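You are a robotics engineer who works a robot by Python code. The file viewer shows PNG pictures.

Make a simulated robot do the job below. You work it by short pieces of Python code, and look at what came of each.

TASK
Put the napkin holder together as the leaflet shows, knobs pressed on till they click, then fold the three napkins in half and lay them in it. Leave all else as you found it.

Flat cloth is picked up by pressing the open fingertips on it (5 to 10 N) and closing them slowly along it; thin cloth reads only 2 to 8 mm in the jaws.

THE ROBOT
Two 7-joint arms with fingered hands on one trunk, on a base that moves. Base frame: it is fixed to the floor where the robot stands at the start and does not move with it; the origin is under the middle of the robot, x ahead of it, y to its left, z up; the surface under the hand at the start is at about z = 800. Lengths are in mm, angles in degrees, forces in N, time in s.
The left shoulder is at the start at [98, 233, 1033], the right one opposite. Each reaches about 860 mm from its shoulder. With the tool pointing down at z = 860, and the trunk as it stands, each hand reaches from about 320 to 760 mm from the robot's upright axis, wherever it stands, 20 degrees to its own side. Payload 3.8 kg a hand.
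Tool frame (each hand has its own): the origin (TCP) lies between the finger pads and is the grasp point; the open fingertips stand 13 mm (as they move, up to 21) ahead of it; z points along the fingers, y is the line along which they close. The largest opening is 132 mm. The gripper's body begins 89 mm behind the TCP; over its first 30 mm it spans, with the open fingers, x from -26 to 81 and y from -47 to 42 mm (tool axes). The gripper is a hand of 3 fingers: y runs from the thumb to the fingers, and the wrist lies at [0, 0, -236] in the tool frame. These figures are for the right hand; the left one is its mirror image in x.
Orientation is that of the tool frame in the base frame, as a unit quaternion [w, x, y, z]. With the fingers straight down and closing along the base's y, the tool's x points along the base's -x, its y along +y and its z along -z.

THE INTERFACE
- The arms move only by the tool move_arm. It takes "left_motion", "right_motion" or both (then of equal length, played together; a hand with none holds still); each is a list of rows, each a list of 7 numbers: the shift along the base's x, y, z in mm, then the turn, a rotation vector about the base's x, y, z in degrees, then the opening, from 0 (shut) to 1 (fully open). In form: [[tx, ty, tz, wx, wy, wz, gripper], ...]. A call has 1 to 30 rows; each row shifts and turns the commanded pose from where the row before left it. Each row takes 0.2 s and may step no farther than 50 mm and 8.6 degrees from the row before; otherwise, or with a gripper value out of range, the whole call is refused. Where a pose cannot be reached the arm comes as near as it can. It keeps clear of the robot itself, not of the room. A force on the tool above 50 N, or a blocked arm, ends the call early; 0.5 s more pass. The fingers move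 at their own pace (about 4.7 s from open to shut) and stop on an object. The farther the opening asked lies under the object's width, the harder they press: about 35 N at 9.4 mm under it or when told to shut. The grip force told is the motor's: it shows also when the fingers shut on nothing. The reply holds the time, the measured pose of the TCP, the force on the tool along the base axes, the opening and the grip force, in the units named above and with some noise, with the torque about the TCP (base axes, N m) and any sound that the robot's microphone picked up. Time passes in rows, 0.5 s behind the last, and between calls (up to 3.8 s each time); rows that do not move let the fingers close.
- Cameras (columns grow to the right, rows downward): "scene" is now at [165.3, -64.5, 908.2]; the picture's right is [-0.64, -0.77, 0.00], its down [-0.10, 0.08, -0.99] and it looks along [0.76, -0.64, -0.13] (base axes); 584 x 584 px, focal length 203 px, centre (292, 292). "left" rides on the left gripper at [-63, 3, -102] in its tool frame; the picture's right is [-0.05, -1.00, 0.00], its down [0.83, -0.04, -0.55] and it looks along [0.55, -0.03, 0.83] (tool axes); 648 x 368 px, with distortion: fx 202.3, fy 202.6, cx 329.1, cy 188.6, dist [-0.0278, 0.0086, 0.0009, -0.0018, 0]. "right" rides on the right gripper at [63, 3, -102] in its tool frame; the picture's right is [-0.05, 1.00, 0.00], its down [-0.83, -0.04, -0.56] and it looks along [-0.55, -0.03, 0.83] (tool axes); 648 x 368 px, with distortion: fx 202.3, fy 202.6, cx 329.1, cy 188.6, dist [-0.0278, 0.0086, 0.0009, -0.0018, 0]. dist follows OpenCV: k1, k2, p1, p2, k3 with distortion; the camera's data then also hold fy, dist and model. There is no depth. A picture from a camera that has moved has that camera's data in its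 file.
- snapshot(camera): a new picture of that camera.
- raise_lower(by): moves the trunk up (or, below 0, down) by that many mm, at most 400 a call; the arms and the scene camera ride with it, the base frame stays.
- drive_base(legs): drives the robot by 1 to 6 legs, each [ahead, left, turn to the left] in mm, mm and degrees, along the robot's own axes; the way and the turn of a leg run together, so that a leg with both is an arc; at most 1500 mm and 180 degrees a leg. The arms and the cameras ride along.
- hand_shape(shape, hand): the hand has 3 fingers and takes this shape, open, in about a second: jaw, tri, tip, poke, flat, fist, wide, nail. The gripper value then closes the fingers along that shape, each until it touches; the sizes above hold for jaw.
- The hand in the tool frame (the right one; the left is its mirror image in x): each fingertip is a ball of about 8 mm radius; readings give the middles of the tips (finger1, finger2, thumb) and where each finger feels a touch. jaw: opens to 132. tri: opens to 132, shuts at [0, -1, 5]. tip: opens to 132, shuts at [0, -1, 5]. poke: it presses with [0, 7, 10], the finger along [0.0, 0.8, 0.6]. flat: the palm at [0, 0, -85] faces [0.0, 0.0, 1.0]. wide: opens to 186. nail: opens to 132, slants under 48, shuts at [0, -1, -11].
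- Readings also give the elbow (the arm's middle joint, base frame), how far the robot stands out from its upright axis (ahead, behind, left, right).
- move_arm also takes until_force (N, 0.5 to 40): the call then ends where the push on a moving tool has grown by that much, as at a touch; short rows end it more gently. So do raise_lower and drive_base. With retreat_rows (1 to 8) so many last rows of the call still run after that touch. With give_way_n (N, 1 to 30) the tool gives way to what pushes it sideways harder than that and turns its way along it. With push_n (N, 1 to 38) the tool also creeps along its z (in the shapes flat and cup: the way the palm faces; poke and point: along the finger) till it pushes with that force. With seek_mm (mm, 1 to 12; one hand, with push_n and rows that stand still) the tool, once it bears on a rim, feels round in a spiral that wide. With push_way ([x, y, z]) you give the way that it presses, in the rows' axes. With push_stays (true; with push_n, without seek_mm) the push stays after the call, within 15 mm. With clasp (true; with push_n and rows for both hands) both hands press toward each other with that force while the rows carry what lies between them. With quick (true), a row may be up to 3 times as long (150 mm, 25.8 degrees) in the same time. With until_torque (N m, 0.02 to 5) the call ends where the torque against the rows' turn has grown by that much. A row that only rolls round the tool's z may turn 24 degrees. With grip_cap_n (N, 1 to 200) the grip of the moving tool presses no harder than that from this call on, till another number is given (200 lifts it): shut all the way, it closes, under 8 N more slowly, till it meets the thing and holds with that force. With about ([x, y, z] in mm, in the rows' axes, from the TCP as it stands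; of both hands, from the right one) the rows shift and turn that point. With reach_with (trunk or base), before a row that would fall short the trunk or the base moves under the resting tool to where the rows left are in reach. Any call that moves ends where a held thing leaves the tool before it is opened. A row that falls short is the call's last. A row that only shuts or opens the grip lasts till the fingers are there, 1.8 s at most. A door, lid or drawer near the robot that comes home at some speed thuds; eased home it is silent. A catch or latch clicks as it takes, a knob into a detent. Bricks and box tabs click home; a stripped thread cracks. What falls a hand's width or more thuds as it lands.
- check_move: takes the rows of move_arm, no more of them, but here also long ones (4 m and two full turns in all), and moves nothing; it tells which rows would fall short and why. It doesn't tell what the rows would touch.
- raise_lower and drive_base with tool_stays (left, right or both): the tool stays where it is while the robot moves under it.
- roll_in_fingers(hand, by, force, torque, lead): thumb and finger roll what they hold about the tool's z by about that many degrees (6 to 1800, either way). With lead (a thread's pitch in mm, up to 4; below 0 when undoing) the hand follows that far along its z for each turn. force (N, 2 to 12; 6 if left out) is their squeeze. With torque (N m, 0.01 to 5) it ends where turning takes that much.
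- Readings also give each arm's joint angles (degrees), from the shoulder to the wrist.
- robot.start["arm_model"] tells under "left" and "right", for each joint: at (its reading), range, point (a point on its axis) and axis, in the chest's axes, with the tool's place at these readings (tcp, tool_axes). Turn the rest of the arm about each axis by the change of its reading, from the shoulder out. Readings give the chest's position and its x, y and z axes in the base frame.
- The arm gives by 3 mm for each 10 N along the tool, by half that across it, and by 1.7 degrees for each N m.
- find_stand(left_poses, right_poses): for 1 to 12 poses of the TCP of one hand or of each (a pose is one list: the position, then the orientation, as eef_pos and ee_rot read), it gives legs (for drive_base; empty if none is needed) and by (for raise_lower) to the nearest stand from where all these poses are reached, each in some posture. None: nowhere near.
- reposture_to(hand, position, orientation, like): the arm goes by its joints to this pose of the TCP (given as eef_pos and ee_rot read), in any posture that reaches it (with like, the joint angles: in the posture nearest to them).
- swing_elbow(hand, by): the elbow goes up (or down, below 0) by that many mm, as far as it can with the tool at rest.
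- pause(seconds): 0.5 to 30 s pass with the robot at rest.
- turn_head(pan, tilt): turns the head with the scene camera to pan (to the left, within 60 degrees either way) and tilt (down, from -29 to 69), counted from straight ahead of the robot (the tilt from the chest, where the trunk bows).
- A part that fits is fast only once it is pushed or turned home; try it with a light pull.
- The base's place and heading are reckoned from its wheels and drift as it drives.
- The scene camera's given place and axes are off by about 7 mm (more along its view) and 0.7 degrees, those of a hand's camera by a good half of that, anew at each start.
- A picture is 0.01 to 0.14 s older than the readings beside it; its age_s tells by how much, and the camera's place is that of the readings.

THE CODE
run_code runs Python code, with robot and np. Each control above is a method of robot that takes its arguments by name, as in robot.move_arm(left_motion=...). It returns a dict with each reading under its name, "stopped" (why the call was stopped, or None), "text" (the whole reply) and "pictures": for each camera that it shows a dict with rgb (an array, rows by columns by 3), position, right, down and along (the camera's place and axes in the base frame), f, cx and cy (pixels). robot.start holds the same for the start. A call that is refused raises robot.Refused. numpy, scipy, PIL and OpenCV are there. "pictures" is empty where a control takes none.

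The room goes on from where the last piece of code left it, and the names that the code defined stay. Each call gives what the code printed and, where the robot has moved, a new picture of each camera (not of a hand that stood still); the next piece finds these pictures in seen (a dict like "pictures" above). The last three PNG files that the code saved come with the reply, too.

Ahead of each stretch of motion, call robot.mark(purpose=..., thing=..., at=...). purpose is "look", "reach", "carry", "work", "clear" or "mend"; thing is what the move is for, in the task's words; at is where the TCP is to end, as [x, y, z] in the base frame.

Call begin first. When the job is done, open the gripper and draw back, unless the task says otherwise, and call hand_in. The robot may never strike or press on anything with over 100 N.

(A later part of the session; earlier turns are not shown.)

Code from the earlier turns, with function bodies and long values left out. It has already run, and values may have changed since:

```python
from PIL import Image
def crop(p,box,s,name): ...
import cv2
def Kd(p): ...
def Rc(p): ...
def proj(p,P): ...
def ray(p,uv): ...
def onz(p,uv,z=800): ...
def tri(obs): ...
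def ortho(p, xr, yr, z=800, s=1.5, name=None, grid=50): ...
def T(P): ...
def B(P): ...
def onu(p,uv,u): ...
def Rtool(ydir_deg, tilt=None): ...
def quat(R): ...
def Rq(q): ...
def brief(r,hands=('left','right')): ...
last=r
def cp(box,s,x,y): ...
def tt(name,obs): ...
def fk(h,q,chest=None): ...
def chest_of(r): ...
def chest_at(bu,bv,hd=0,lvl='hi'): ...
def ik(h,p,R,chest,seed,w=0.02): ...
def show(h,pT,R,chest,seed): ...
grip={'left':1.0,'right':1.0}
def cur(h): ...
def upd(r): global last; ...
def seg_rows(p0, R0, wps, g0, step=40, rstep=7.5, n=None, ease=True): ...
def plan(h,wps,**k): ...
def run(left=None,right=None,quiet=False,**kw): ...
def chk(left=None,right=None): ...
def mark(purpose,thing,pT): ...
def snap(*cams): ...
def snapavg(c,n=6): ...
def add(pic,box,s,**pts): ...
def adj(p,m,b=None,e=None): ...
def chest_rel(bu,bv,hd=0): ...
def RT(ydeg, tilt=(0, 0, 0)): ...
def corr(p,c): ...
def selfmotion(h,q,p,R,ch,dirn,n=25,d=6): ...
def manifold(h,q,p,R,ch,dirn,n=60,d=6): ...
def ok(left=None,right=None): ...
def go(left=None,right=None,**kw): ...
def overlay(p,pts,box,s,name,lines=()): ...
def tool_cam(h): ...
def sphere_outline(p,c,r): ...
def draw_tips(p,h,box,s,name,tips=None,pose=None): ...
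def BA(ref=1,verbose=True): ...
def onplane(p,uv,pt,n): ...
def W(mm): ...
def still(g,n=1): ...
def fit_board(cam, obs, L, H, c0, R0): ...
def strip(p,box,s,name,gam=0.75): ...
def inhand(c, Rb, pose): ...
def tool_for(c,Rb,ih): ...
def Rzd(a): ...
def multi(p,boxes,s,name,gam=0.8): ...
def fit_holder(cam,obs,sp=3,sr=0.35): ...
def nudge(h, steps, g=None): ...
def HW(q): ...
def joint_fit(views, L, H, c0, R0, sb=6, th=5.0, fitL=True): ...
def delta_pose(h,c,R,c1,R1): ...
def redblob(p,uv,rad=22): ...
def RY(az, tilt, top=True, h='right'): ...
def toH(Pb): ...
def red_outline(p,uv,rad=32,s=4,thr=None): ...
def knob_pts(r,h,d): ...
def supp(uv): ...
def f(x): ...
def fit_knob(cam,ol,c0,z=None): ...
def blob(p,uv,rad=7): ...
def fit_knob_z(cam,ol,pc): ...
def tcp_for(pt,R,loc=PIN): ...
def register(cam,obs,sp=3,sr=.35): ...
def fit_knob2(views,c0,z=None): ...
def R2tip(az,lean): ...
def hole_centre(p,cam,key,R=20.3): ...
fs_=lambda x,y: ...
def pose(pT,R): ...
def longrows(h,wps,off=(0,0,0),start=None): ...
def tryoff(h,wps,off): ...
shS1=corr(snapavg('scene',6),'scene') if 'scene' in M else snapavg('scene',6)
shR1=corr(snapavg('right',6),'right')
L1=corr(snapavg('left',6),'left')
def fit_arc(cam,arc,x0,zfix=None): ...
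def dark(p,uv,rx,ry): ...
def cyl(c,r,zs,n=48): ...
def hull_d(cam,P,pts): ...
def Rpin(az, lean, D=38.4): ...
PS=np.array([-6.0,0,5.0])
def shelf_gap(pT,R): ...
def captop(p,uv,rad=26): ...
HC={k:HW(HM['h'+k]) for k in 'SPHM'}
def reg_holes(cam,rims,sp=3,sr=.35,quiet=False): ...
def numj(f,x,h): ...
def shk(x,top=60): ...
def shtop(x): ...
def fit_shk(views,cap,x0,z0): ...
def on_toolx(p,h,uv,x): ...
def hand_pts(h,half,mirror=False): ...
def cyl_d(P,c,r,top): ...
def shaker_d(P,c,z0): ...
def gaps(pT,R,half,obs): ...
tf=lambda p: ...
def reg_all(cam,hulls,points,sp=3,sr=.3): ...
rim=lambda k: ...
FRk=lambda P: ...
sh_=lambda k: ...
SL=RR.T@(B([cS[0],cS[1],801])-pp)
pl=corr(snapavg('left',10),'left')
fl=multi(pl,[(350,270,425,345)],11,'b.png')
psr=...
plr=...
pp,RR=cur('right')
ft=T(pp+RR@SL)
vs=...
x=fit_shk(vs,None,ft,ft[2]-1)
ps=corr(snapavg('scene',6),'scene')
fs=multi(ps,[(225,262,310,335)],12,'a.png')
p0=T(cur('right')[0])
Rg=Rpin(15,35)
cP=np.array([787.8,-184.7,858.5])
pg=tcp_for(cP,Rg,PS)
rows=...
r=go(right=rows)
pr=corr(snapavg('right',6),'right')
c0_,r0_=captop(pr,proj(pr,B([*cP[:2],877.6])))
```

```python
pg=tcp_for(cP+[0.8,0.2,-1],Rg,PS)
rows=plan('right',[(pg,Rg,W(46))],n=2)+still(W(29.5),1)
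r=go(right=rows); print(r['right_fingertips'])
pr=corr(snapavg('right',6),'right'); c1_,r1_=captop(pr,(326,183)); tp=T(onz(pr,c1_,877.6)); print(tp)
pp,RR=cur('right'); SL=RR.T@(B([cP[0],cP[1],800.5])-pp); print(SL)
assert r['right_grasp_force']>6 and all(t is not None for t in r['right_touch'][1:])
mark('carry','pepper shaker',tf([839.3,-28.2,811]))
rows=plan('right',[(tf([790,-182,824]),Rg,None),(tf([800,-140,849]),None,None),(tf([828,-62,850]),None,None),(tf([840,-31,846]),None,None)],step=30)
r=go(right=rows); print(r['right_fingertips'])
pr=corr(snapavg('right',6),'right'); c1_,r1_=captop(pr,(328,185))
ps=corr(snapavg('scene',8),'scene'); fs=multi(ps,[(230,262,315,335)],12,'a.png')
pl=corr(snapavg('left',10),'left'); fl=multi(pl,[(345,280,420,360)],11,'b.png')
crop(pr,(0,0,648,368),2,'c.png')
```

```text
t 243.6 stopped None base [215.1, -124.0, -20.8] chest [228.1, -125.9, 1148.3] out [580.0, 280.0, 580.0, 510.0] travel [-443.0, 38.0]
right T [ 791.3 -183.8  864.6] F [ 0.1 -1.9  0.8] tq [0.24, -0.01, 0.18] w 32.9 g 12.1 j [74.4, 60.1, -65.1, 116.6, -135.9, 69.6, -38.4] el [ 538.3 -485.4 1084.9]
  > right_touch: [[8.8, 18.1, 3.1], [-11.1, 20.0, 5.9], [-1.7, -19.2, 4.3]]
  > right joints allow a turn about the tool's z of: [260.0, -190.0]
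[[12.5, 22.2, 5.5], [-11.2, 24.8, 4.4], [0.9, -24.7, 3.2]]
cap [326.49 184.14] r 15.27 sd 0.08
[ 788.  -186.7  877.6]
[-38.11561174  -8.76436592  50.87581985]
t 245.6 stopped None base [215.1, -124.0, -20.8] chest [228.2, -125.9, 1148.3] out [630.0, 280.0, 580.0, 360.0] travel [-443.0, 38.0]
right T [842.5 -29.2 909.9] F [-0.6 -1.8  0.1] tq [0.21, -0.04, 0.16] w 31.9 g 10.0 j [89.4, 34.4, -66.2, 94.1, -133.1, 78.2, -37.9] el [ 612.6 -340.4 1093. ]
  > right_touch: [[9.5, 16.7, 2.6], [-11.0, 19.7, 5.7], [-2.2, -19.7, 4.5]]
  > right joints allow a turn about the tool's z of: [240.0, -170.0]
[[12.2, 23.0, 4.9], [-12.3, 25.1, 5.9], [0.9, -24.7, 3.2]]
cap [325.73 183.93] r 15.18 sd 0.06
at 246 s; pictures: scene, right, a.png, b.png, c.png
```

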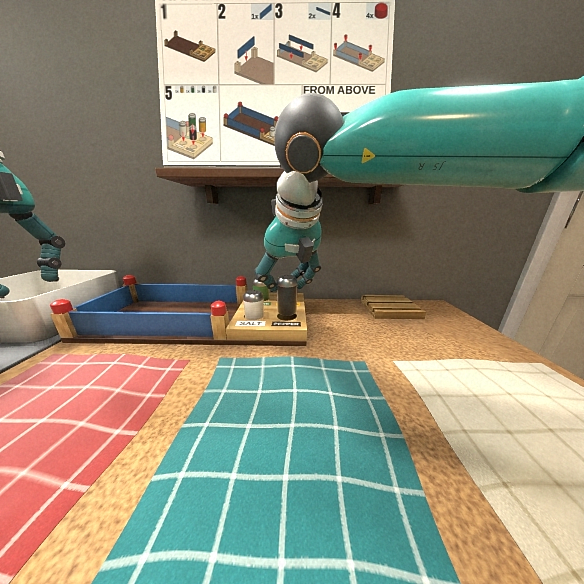

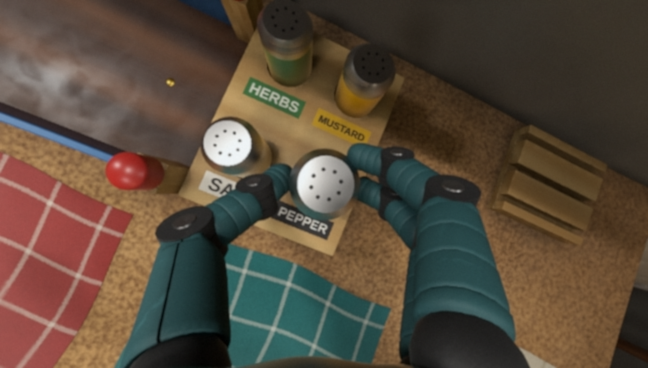

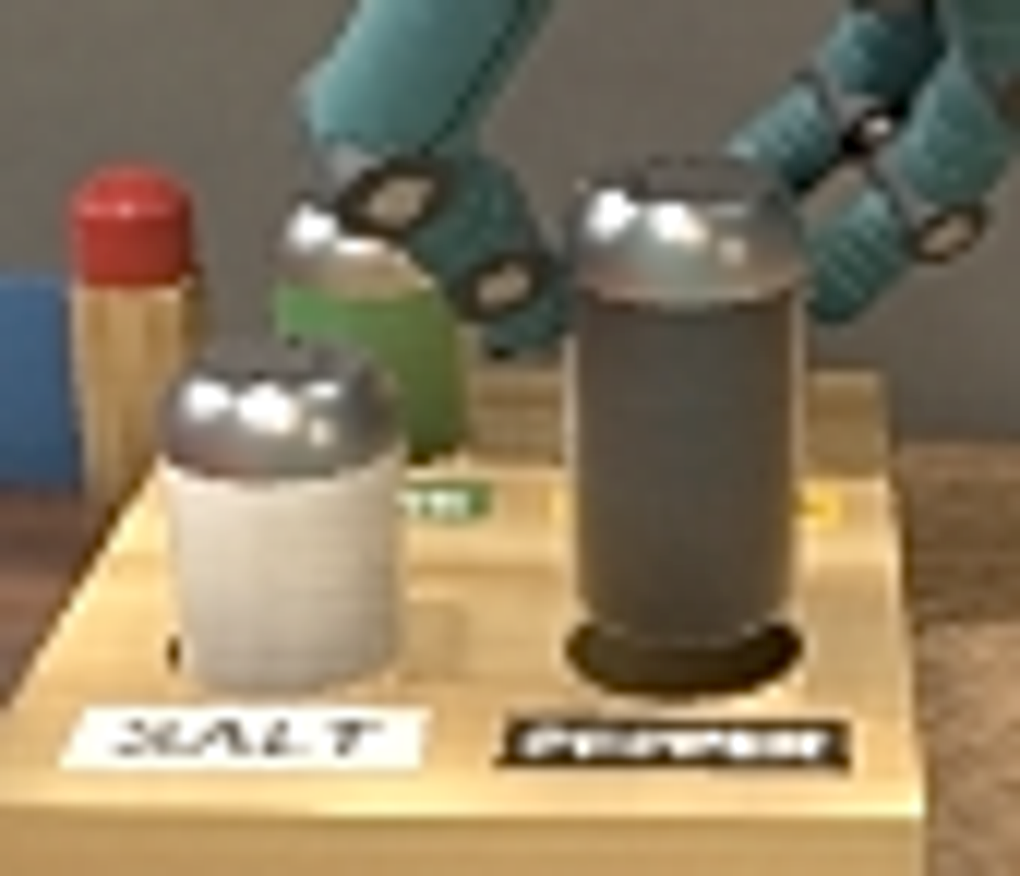

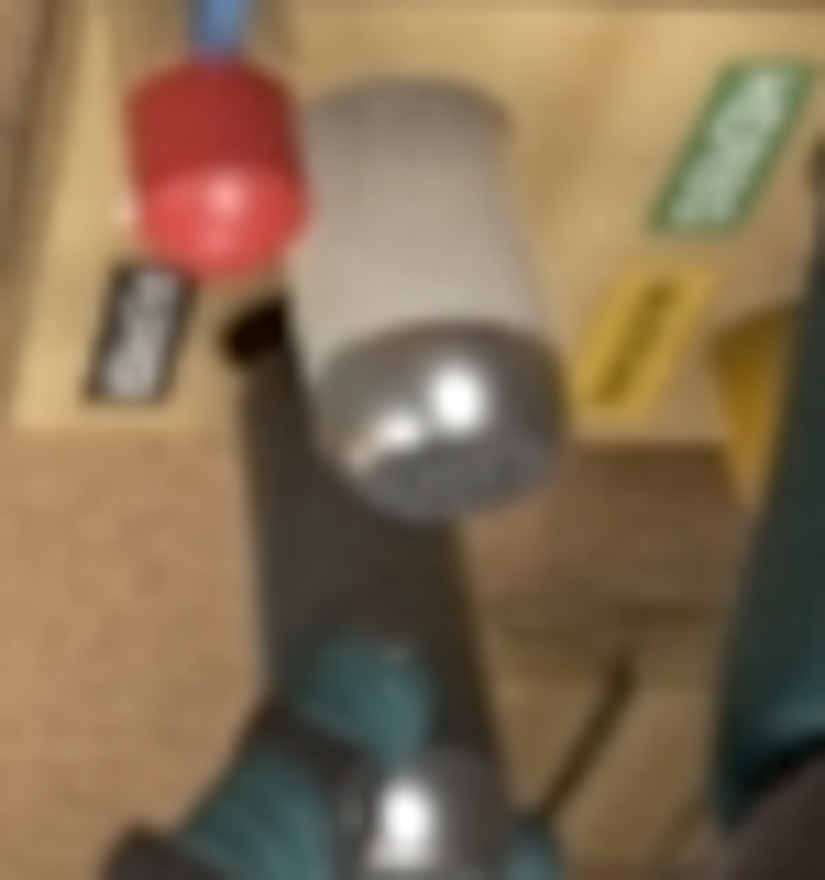

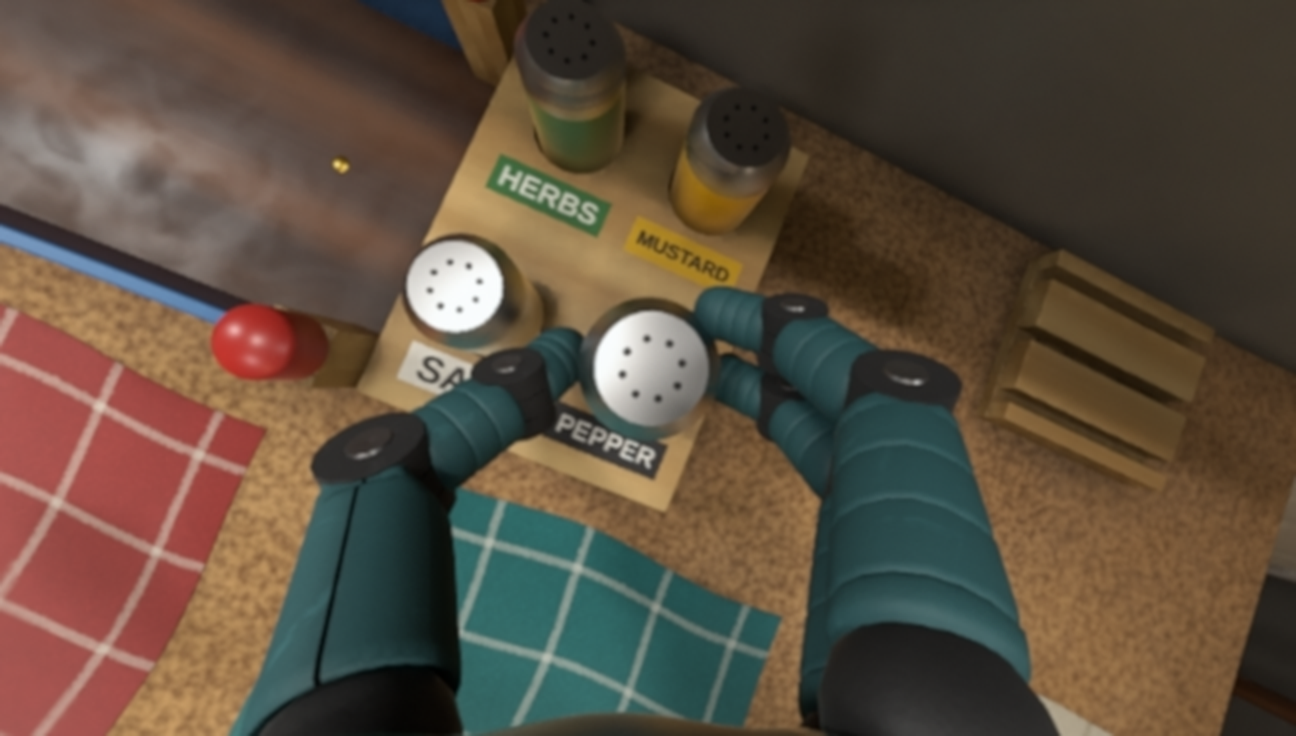

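```python
psr=reg_holes(ps,{'P':[fs(*q) for q in [(563,647),(600,682),(683,698),(770,683),(807,645)]]})
plr=reg_holes(pl,{'S':[fl(*q) for q in [(405,77),(485,93),(510,130)]],'P':[fl(*q) for q in [(218,347),(245,310),(285,295)]],'M':[fl(713,350)]})
pp,RR=cur('right'); ft=T(pp+RR@SL); print(ft)
vs=[(psr,[fs(*q) for q in [(563,340),(567,470),(573,605),(620,636),(685,646),(750,636),(797,605),(802,470),(807,330)]],.3),(plr,[fl(*q) for q in [(238,410),(250,530),(265,660),(270,358),(462,540),(480,640),(502,750)]],.3)]
x=fit_shk(vs,None,ft,ft[2]-1); need=(HC['P']-x[:3]); print('need',need.round(1))
d=need[:2]-0.15*(shtop(x)-x[:3])[:2]; print(d)
assert np.abs(d).max()<4
rows=nudge('right',[(d[0],d[1],-4),(0,0,-7),(0,0,-10),(0,0,-9),(0,0,-6)])
r=run(right=rows,until_force=3.2); print(r['right_fingertips'])
ps=corr(snapavg('scene',6),'scene'); fs=multi(ps,[(230,262,315,335)],12,'a.png')
```

```text
reg [ 0.9  0.4 -0.6] [-0.01 -0.01  0.03] [-0.2  0.1  0.  -0.1 -0.1]
reg [-0.  -0.2 -0.9] [ 0.27 -0.01 -0.19] [-0.  -0.1  0.2  0.1 -0.   0.1  0.1]
[840.  -30.8 845.8]
foot [839.7 -28.1 844.9] tilt [ 0.5 -2.5] top [836.4 -28.7 921.4] sd [0.6 0.6 0.3 1.1 0.9] [-1.8 -1.3 -0.9  0.2  0.3  0.1 -1.2 -1.  -1.4  0.6  0.9  1.9  0.2  1.8
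  1.3  0.1  0.1  0.1 -0.6]
need [-0.4 -0.1 -8.9]
[ 0.08105876 -0.04299971]
t 248.0 stopped stopped in row 5 (right hand): the force on the tool changed by as much as was asked; the commanded pose now lies on the row's line, as far along as the tool got base [215.1, -124.0, -20.8] chest [228.1, -125.9, 1148.3] out [630.0, 280.0, 580.0, 360.0] travel [-444.0, 38.0]
right T [842.7 -28.7 877. ] F [-0.2 -1.5  1.6] tq [0.19, -0.07, 0.14] w 31.9 g 9.7 j [86.7, 33.3, -68.2, 92.7, -136.1, 75.3, -37.1] el [ 608.6 -338.7 1075.9]
  > right_touch: [[9.2, 17.9, 3.7], [-11.2, 19.7, 5.1], [-1.6, -18.6, 3.9]]
  > right joints allow a turn about the tool's z of: [240.0, -180.0]
  > stopped in row 5 (right hand): the force on the tool changed by as much as was asked; the commanded pose now lies on the row's line, as far along as the tool got
[[12.2, 23.0, 4.9], [-11.3, 25.0, 4.9], [0.9, -24.7, 3.2]]
at 248 s; pictures: scene, right, a.png
```

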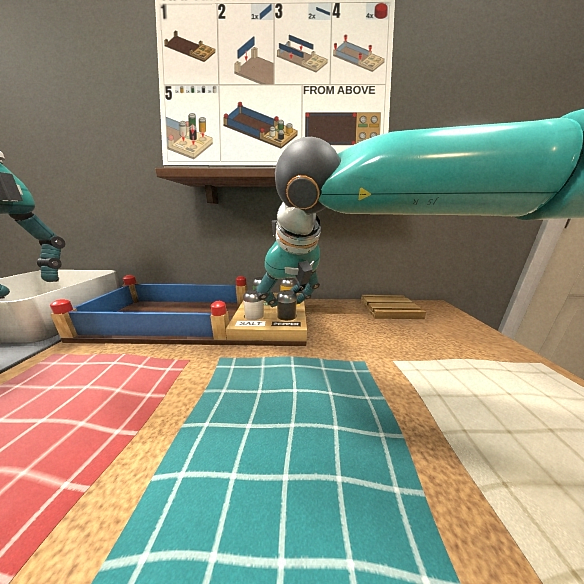

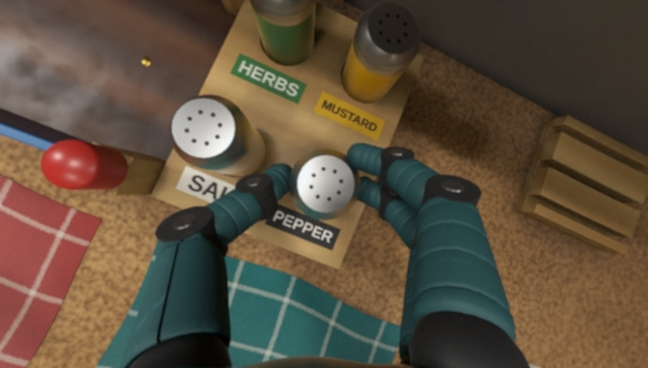

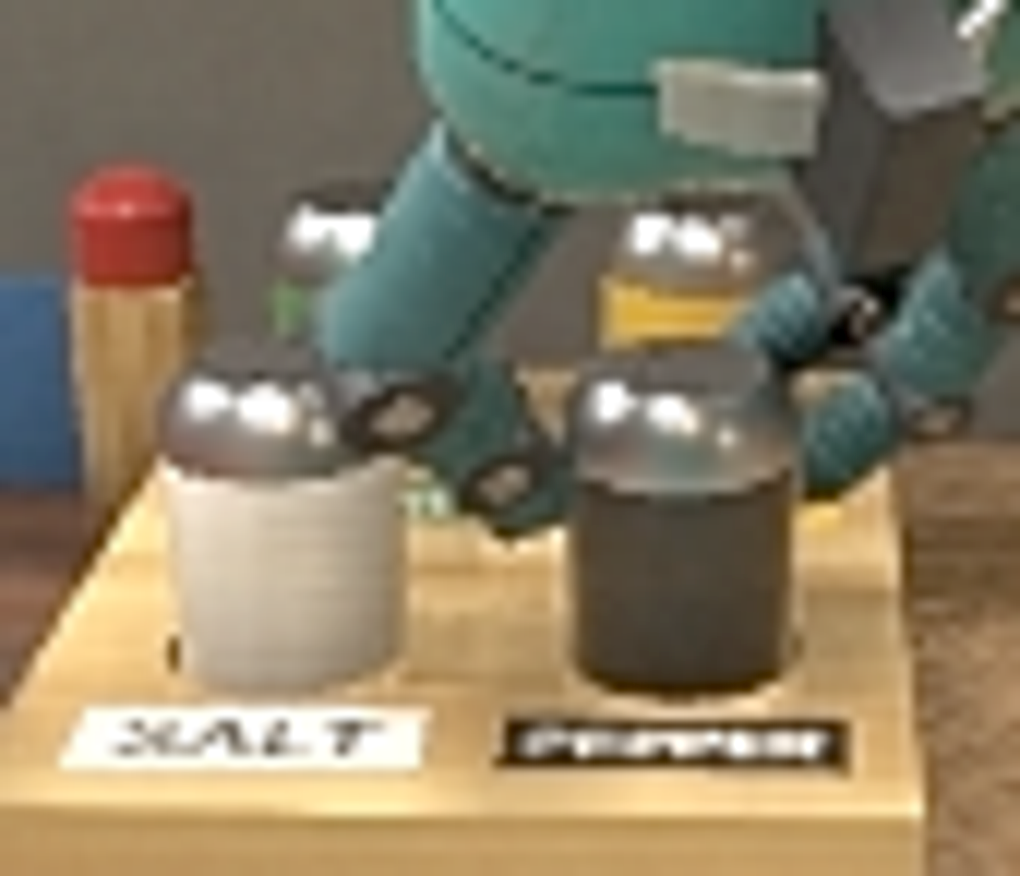

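```python
def orthoT(p,ur,vr,z=802,s=2.,grid=50):
    us=np.arange(ur[1],ur[0],-1/s); vs=np.arange(vr[1],vr[0],-1/s); Uu,Vv=np.meshgrid(us,vs,indexing='ij')
    uv=proj(p,B(np.stack([Uu,Vv,np.full_like(Uu,z)],-1))).astype(np.float32)
    im=cv2.remap(p['rgb'],uv[...,0],uv[...,1],cv2.INTER_CUBIC)
    if grid:
        for u in range(int(np.ceil(ur[0]/grid)*grid),int(ur[1])+1,grid):
            y=int((ur[1]-u)*s); cv2.putText(im,str(u),(2,y+4),0,.4,(255,255,0),1)
            for v in range(int(np.ceil(vr[0]/grid)*grid),int(vr[1])+1,grid): cv2.drawMarker(im,(int((vr[1]-v)*s),y),(0,0,255),0,5,1)
        for v in range(int(np.ceil(vr[0]/grid)*grid),int(vr[1])+1,grid): cv2.putText(im,str(v),(int((vr[1]-v)*s)-12,10),0,.4,(255,255,0),1)
    return im
def sv(im,n): Image.fromarray(im).save(n)
sv(np.hstack([orthoT(L1,(450,790),(110,430)),orthoT(pl,(450,790),(110,430))]),'a.png')
sv(orthoT(shS1,(450,790),(-500,430),s=1.5),'b.png')
sv(np.hstack([orthoT(shR1,(450,790),(-200,120)),orthoT(shR1,(450,790),(-500,-180))]),'c.png')
```

```text
at 248 s; pictures: a.png, b.png, c.png
```

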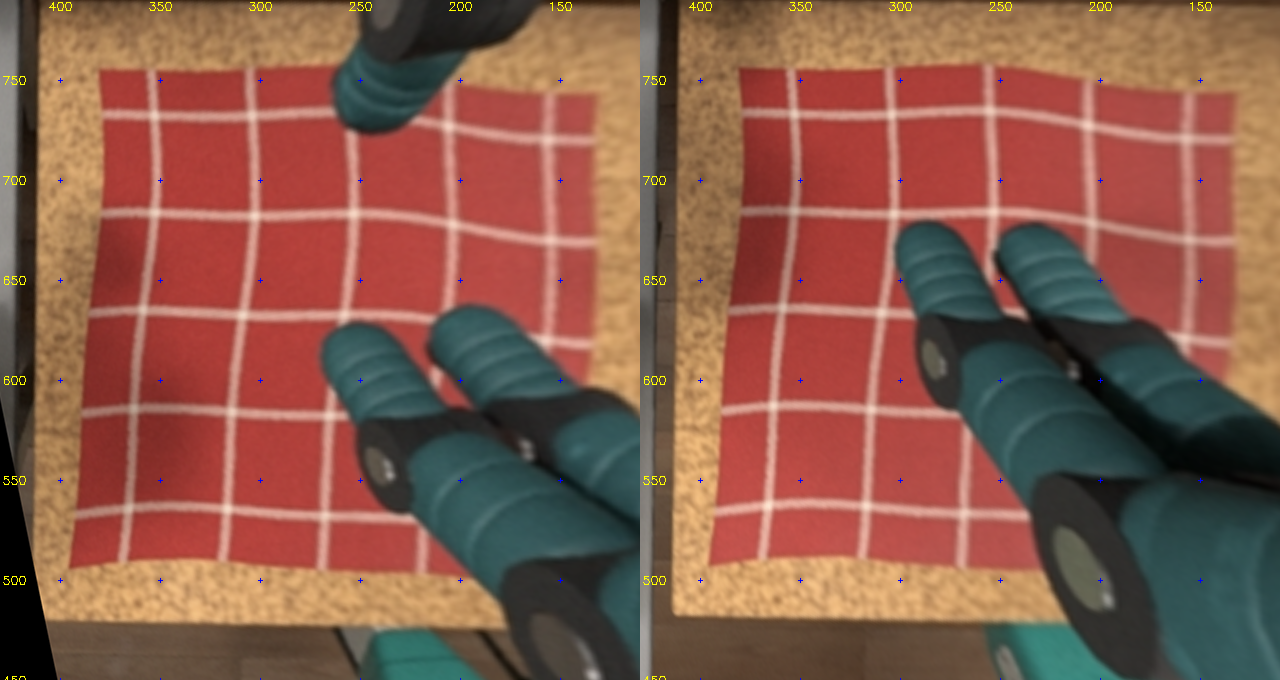

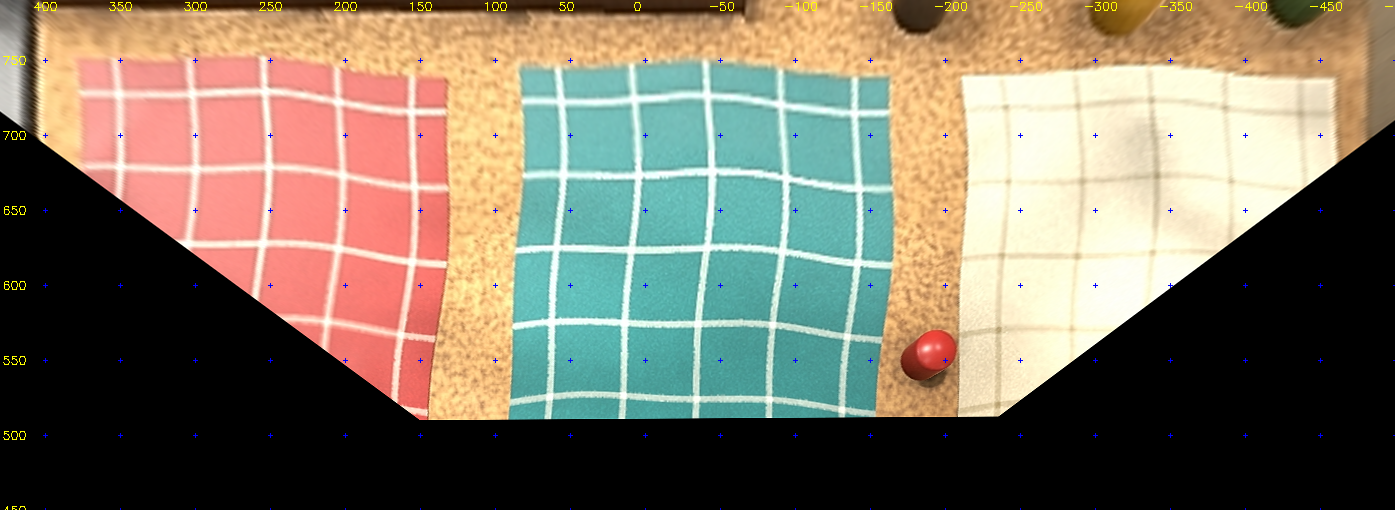

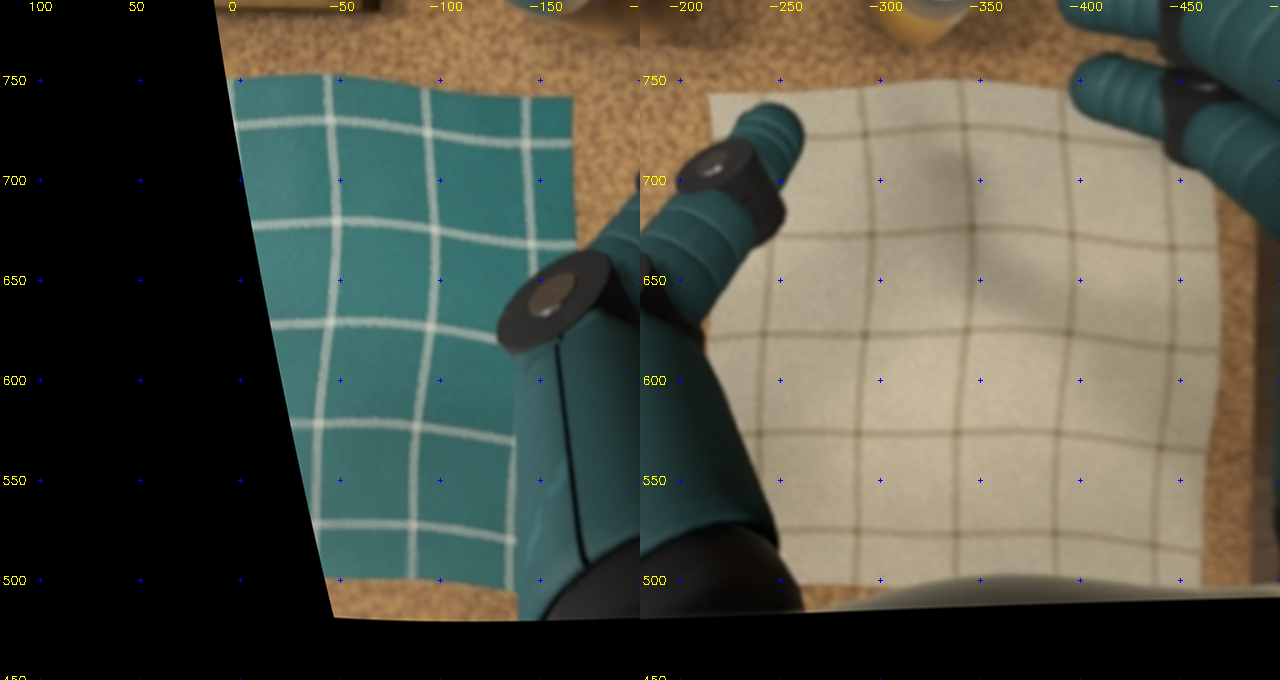

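```python
print(last['time_s'], T(cur('right')[0]), last['right_grip_width'])
NP={'red':((632.5,355),(618.5,164)),'teal':((624.5,55),(618,-136)),'white':((620,-245),(615,-437))}
Rv=RT(180); Rl=RT(180,[0,-22,0])
def sweep(bu,bv,hd):
    ch=chest_rel(bu,bv,hd); print('=== stand',bu,bv,hd)
    ql=np.array(last['left_joint angles']); qr=np.array([85,45,-62,100,-100,90,50.])
    for h,q,i in (('left',ql,0),('right',qr,1)):
        for nm,pT,R in [('red',[*NP['red'][i],814],Rv),('redup',[*NP['red'][i],940],Rv),('lay',[932,(335,145)[i],832],Rl),('teal',[*NP['teal'][i],814],Rv),('tealup',[*NP['teal'][i],940],Rv),('white',[*NP['white'][i],814],Rv),('whiteup',[*NP['white'][i],940],Rv)]:
            q,e=ik(h,B(pT),R,ch,q); _,_,pts=fk(h,q,ch); print(h[0],nm.ljust(8),'err %.1f'%e,np.round(q),'el',np.round(T(pts[3])))
sweep(300,0,5); sweep(290,-20,12)
```

```text
248.0 [842.7 -28.7 877. ] 31.9
=== stand 300 0 5
l red      err 0.0 [  72.   90.  -76.  126. -100.   67.   51.] el [ 440.  550. 1170.]
l redup    err 0.0 [ 84.  98. -66. 130. -81.  80.  46.] el [ 411.  551. 1222.]
l lay      err 0.0 [  85.   59.  -74.   76. -105.   58.   34.] el [ 578.  456. 1118.]
l teal     err 0.0 [  89.   38.  -81.  121. -106.   84.   97.] el [ 635.  352. 1088.]
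l tealup   err 0.0 [101.  42. -69. 124. -87.  92.  98.] el [ 642.  353. 1165.]
l white    err 0.0 [105. -16. -80.  57. -97.  82.  89.] el [ 590.   49. 1097.]
l whiteup  err 0.0 [117. -11. -69.  62. -91.  92.  91.] el [ 602.   53. 1167.]
r red      err 0.0 [  86.    8.  -70.   92. -113.   96.  104.] el [ 661. -131. 1029.]
r redup    err 0.0 [  97.    9.  -59.   96. -101.  107.  108.] el [ 677. -118. 1095.]
r lay      err 0.0 [  99.    4.  -73.   38. -119.   72.   64.] el [ 665.  -90. 1095.]
r teal     err 0.0 [  79.   65.  -79.  138. -110.   81.   98.] el [ 628. -429. 1108.]
r tealup   err 0.0 [ 94.  71. -67. 142. -85.  87.  98.] el [ 626. -435. 1187.]
r white    err 0.0 [ 71. 116. -92. 127. -93.  48.  35.] el [ 415. -536. 1249.]
r whiteup  err 0.0 [ 80. 129. -80. 130. -75.  68.  25.] el [ 350. -524. 1283.]
=== stand 290 -20 12
l red      err 0.0 [ 76.  80. -75. 117. -98.  72.  43.] el [ 410.  530. 1147.]
l redup    err 0.0 [ 87.  87. -67. 120. -83.  84.  41.] el [ 392.  532. 1202.]
l lay      err 0.0 [  89.   46.  -74.   60. -101.   59.   23.] el [ 559.  410. 1107.]
l teal     err 0.0 [  92.   34.  -82.  115. -104.   83.   88.] el [ 590.  349. 1094.]
l tealup   err 0.0 [103.  38. -71. 119. -87.  91.  89.] el [ 595.  352. 1169.]
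l white    err 0.0 [107. -20. -81.  54. -96.  81.  83.] el [ 560.   44. 1100.]
l whiteup  err 0.0 [119. -15. -69.  59. -90.  91.  86.] el [ 571.   50. 1169.]
r red      err 0.0 [  85.   12.  -69.   93. -113.   96.  107.] el [ 674. -129. 1030.]
r redup    err 0.0 [  96.   14.  -58.   96. -101.  107.  111.] el [ 690. -115. 1096.]
r lay      err 0.0 [  97.   12.  -73.   43. -119.   74.   68.] el [ 684. -104. 1093.]
r teal     err 0.0 [  77.   69.  -78.  141. -110.   80.  103.] el [ 655. -426. 1111.]
r tealup   err 0.2 [ 73.  67. -43. 144. -86. 102. 104.] el [ 656. -426. 1113.]
r white    err 0.0 [ 52. 122. -82. 131. -93.  40.  39.] el [ 448. -530. 1280.]
r whiteup  err 0.0 [ 64. 139. -73. 134. -70.  57.  23.] el [ 368. -506. 1331.]
at 248 s; pictures: none, as the robot has not moved
```

```python
print(last['time_s'])
pl=corr(snapavg('left',8),'left')
fA=multi(L1,[(0,90,230,368)],4,'a.png',gam=.6); fB=multi(pl,[(0,90,230,368)],4,'b.png',gam=.6)
print(T(L1['position']),T(pl['position']))
p_=robot.start['pictures']['scene']
for nm,uv in (('right front leg foot?',(682/1.7,985/1.7)),('back right leg foot',(547/1.7,768/1.7)),('back left leg foot',(203/1.7,882/1.7))): print(nm,T(onz(p_,uv,0)))
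for nm,uv in (('rf leg top left',(700/1.7,588/1.7)),('rf leg top right',(745/1.7,566/1.7))): print(nm,[T(onz(p_,uv,z)) for z in (770,730)])
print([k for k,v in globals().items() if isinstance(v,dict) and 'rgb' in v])
```

```text
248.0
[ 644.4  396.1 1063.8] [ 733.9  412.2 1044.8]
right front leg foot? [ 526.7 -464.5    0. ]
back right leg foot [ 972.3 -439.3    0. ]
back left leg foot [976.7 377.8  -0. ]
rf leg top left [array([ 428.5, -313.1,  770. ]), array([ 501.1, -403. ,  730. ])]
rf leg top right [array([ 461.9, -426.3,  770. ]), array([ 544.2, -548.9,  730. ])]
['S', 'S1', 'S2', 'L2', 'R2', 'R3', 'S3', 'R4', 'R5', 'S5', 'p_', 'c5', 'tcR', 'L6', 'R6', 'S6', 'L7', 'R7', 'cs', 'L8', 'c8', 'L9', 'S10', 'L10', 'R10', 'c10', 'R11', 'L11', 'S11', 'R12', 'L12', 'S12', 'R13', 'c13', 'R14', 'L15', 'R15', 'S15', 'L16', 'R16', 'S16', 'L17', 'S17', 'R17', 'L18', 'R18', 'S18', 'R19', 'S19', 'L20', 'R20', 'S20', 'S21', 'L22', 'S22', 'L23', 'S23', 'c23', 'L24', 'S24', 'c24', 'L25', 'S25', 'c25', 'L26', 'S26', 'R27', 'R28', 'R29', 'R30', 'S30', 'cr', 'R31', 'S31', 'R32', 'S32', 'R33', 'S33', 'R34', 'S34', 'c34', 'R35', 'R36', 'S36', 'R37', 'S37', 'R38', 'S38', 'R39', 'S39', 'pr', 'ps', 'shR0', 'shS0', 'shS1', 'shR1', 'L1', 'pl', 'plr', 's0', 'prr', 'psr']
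at 248 s; pictures: a.png, b.png
```

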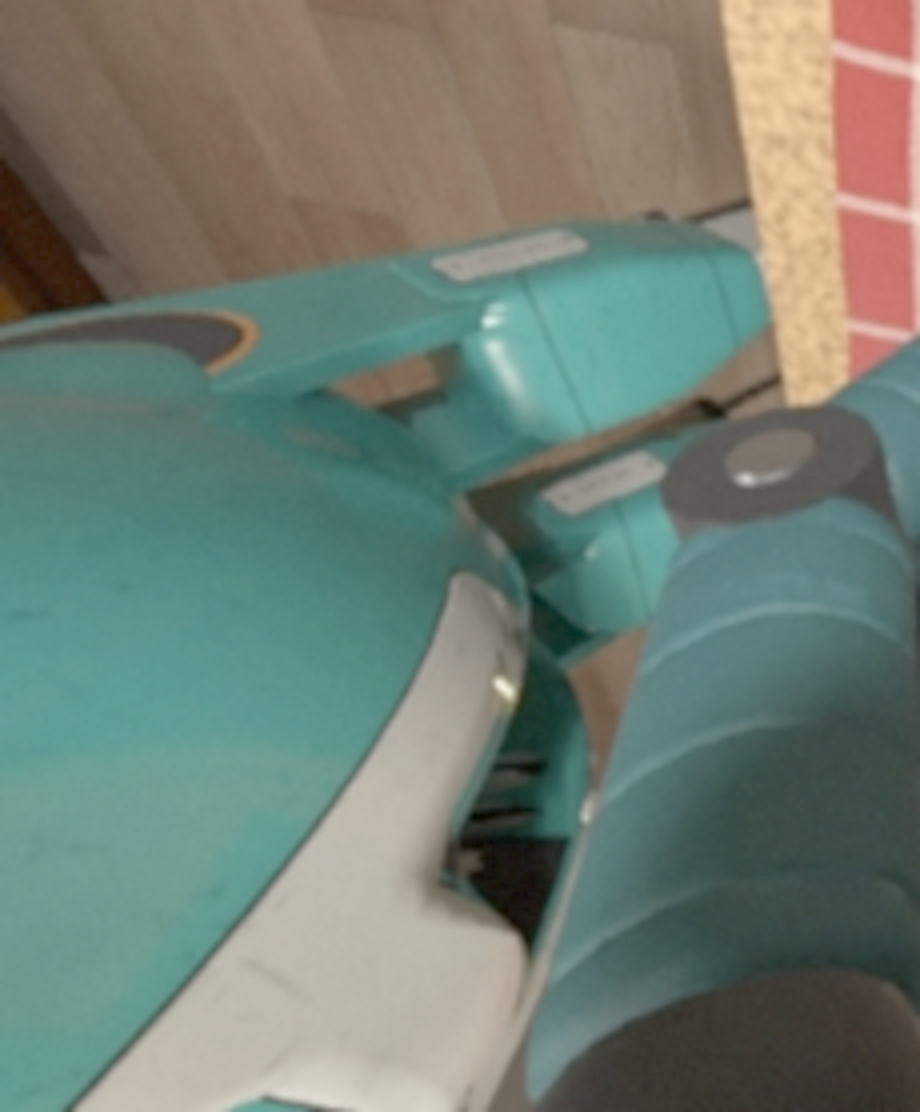

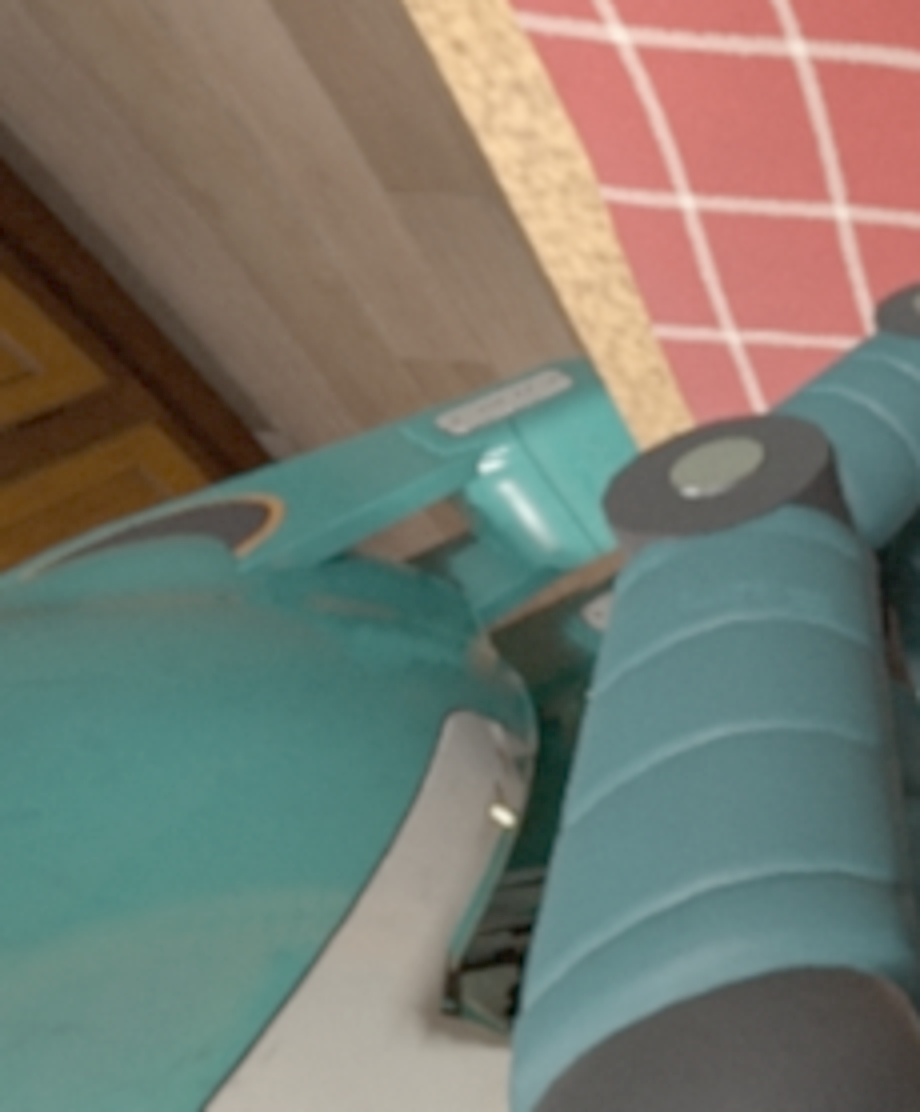

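```python
tt('knee label front end',[(L1,fA(585,240)),(pl,fB(568,377))]); tt('knee label rear end',[(L1,fA(435,268)),(pl,fB(440,425))]); tt('knee glint',[(L1,fA(492,316)),(pl,fB(492,460))])
print('foot outer edge',T(onz(L1,fA(745,203),0)),T(onz(L1,fA(660,215),40)))
Rl=RT(180,[0,-27,0])
def sweep2(bu,bv,hd,names):
    ch=chest_rel(bu,bv,hd); print('=== stand',bu,bv,hd)
    for h,q,i in (('left',np.array([88,60,-72,100,-95,80,60.]),0),('right',np.array([85,45,-62,100,-100,90,60.]),1)):
        for nm in names:
            L_=[(nm,[932,(335,145)[i],832],Rl)] if nm=='lay' else [(nm,[*NP[nm][i],814],Rv),(nm+'up',[*NP[nm][i],945],Rv)]
            for n2,pT,R in L_:
                q2,e=ik(h,B(pT),R,ch,q); _,_,pts=fk(h,q2,ch); print(h[0],n2.ljust(8),'err %.1f'%e,np.round(q2),'el',np.round(T(pts[3])))
sweep2(245,-41,-0.3,['white']); sweep2(245,-100,-0.3,['white']); sweep2(255,150,0,['red','teal','lay']); sweep2(240,200,0,['red','teal','lay'])
```

```text
knee label front end [227.2 103.7 584. ] [[0.1, 0.1], [-0.0, -0.1]]
knee label rear end [166.9  90.1 623.2] [[0.1, 0.2], [-0.1, -0.2]]
knee glint [202.8  72.  636.6] [[0.0, -0.0], [-0.0, 0.0]]
foot outer edge [ -45.9 -149.9    0. ] [-135.6 -169.2   40. ]
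=== stand 245 -41 -0.3
l white    err 0.0 [ 100.   -2.  -78.   66. -101.   84.   88.] el [ 585.   50. 1089.]
l whiteup  err 0.0 [114.   3. -72.  70. -89.  92.  90.] el [ 595.   53. 1173.]
r white    err 0.0 [ 64.  97. -70. 119. -94.  64.  41.] el [ 393. -586. 1184.]
r whiteup  err 0.0 [ 78. 106. -65. 122. -78.  78.  36.] el [ 360. -583. 1237.]
=== stand 245 -100 -0.3
l white    err 0.0 [  97.    9.  -79.   82. -102.   85.   93.] el [ 608.   52. 1084.]
l whiteup  err 0.0 [111.  14. -72.  86. -88.  91.  95.] el [ 618.   54. 1173.]
r white    err 0.0 [ 64.  90. -66. 123. -99.  70.  52.] el [ 420. -637. 1158.]
r whiteup  err 0.0 [ 78.  99. -59. 127. -81.  82.  49.] el [ 396. -638. 1217.]
=== stand 255 150 0
l red      err 0.0 [  79.   69.  -76.  125. -104.   77.   74.] el [ 531.  627. 1122.]
l redup    err 0.0 [ 93.  76. -67. 129. -84.  87.  73.] el [ 523.  633. 1193.]
l teal     err 0.0 [  94.   17.  -79.   94. -103.   85.   95.] el [ 626.  352. 1081.]
l tealup   err 0.0 [109.  22. -72.  97. -87.  91.  97.] el [ 636.  354. 1174.]
l lay      err 0.0 [  88.   48.  -76.   76. -116.   60.   54.] el [ 603.  526. 1107.]
r red      err 0.0 [  81.   29.  -69.  109. -110.   95.   95.] el [ 610. -135. 1036.]
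r redup    err 0.0 [ 96.  33. -62. 113. -92. 100.  99.] el [ 633. -130. 1128.]
r teal     err 0.0 [  65.   83.  -64.  128. -103.   75.   63.] el [ 458. -374. 1134.]
r tealup   err 0.0 [ 78.  91. -55. 131. -82.  86.  60.] el [ 443. -378. 1197.]
r lay      err 0.0 [  93.   22.  -72.   58. -124.   69.   61.] el [ 629.  -76. 1084.]
=== stand 240 200 0
l red      err 0.0 [  82.   60.  -76.  120. -103.   80.   79.] el [ 550.  637. 1108.]
l redup    err 0.0 [ 96.  66. -68. 124. -85.  89.  79.] el [ 549.  642. 1184.]
l teal     err 0.0 [  97.    9.  -79.   80. -102.   84.   91.] el [ 602.  351. 1086.]
l tealup   err 0.0 [111.  13. -72.  83. -88.  91.  92.] el [ 611.  354. 1173.]
l lay      err 0.0 [  91.   40.  -78.   68. -116.   61.   54.] el [ 605.  529. 1105.]
r red      err 0.0 [  79.   38.  -68.  113. -109.   93.   90.] el [ 586. -133. 1042.]
r redup    err 0.0 [ 94.  42. -61. 116. -91. 100.  94.] el [ 606. -130. 1130.]
r teal     err 0.0 [ 64.  89. -66. 122. -99.  70.  52.] el [ 421. -335. 1156.]
r tealup   err 0.0 [ 77.  98. -58. 125. -81.  83.  49.] el [ 398. -336. 1214.]
r lay      err 0.0 [  91.   28.  -71.   59. -123.   67.   57.] el [ 613.  -61. 1083.]
at 248 s; pictures: none, as the robot has not moved
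```

```python
mark('clear','pepper shaker',[790,-110,935])
r=run(right=still(W(44),1),quiet=True)
p0=T(cur('right')[0])
rows=plan('right',[(p0+[-4,-1,18],Rg,W(45)),(p0+[-14,-8,42],None,W(55)),([790,-110,935],Rpin(5,28),W(80))],step=30)
r=go(right=rows)
Rw=RT(179.2)
mark('reach','white napkin',[615,-436,816])
r=upd(robot.hand_shape(shape='jaw',hand='right')); grip['right']=1.0; brief(r,('right',))
OP=46
rl=plan('left',[([700,150,950],RT(180),W(OP)),([635,-190,905],Rw,None),([620,-246,850],None,None)],n=19)
rr=plan('right',[([745,-300,935],Rzd(-45)@Rpin(0,14),W(OP)),([650,-425,900],Rw,None),([615,-436,850],None,None)],n=19)
print(np.abs(np.array(rl)[:,:3]).max(),np.linalg.norm(np.array(rr)[:,3:6],axis=1).max())
chk(left=rl,right=rr)
ps=snapavg('scene',6); strip(ps,(40,255,330,360),4.5,'a.png')
```

```text
t 250.8 stopped None base [215.1, -124.0, -20.8] chest [228.1, -125.9, 1148.3] out [580.0, 280.0, 580.0, 420.0] travel [-444.0, 38.0]
right T [ 789.3 -110.7  935.4] F [-0.2 -1.8  0.9] tq [0.25, -0.03, 0.13] w 78.7 g 0.1 j [88.1, 45.6, -61.8, 108.8, -124.1, 90.4, -28.9] el [ 596.  -400.  1111.9]
  > right joints allow a turn about the tool's z of: [230.0, -150.0]
t 251.7 stopped None base [215.1, -124.0, -20.8] chest [228.1, -125.9, 1148.3] out [590.0, 280.0, 580.0, 420.0] travel [-444.0, 38.0]
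right T [ 789.8 -110.2  935.2] F [ 0.  -1.5  1.1] tq [0.24, 0.02, 0.11] w 130.2 g 0.0 j [88.2, 45.5, -61.9, 108.6, -124.1, 90.4, -29.0] el [ 597.3 -399.7 1112. ]
29.922977644809464 6.880155508487939
every row is in reach
left fingertips at the last pose, as now bent (base frame): [[469.0, -423.0, 846.0], [460.0, -446.0, 846.0], [526.0, -459.0, 847.0]]
right fingertips at the last pose, as now bent (base frame): [[352.0, -607.0, 845.0], [361.0, -585.0, 845.0], [493.0, -651.0, 846.0]]
at 252 s; pictures: scene, right, a.png
```

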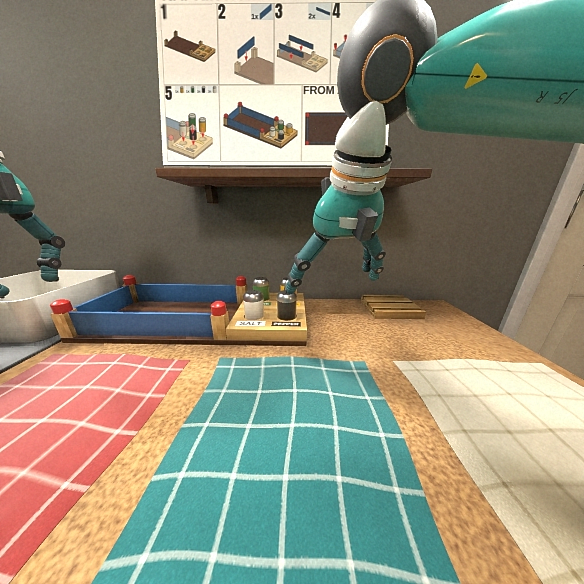

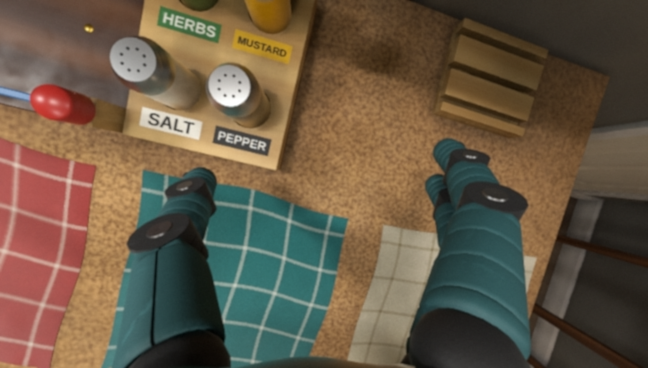

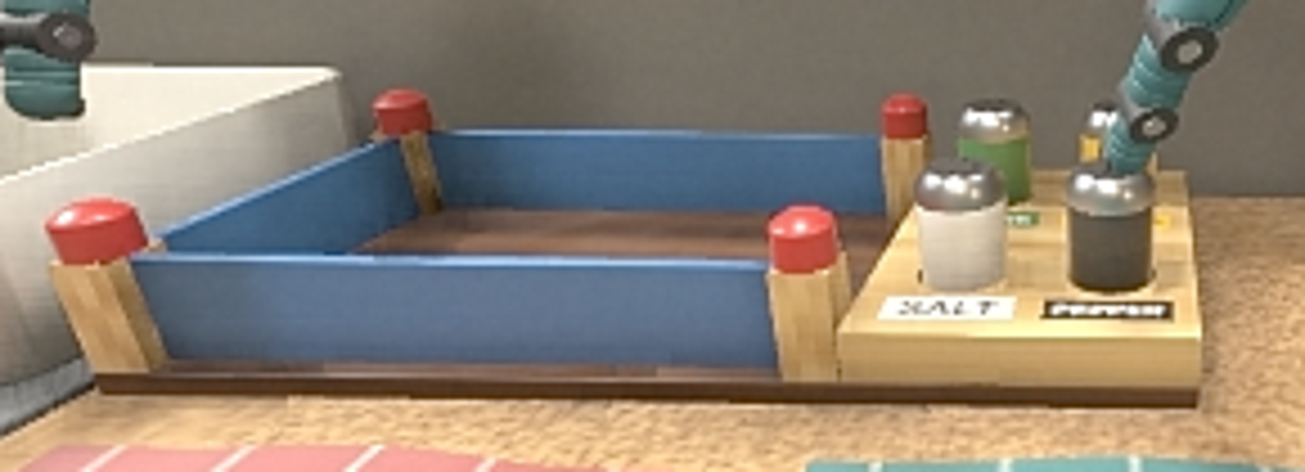

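```python
r=go(left=rl,right=rr)
pl=corr(snapavg('left',6),'left'); pr=corr(snapavg('right',6),'right')
sv(np.hstack([orthoT(pl,(470,770),(-400,-180),s=2.8),orthoT(pr,(470,770),(-500,-280),s=2.8)]),'a.png')
print(r['left_fingertips'],r['right_fingertips'])
```

```text
t 256.6 stopped None base [215.1, -124.0, -20.8] chest [227.5, -125.7, 1149.4] out [450.0, 280.0, 320.0, 620.0] travel [-444.0, 38.0]
left T [ 620.  -245.8  850.9] F [ 0.3  0.1 -0.1] tq [0.0, 0.05, -0.01] w 45.2 g 0.1 j [105.2, -0.7, -78.8, 67.3, -94.7, 83.6, 88.3] el [ 588.6   49.7 1121.9]
right T [ 614.8 -435.7  850. ] F [-0.  -0.4 -0.1] tq [0.06, -0.03, 0.0] w 46.5 g 0.0 j [47.5, 96.7, -45.8, 119.5, -91.6, 72.0, 40.4] el [ 375.7 -590.  1178.9]
  > left joints allow a turn about the tool's z of: [260.0, -80.0]
  > right joints allow a turn about the tool's z of: [130.0, -210.0]
[[-12.5, 31.2, 4.6], [11.8, 30.9, 4.9], [0.8, -31.8, 3.5]] [[11.7, 30.5, 4.8], [-12.1, 31.6, 4.8], [-0.6, -31.0, 3.6]]
at 257 s; pictures: scene, right, left, a.png
```

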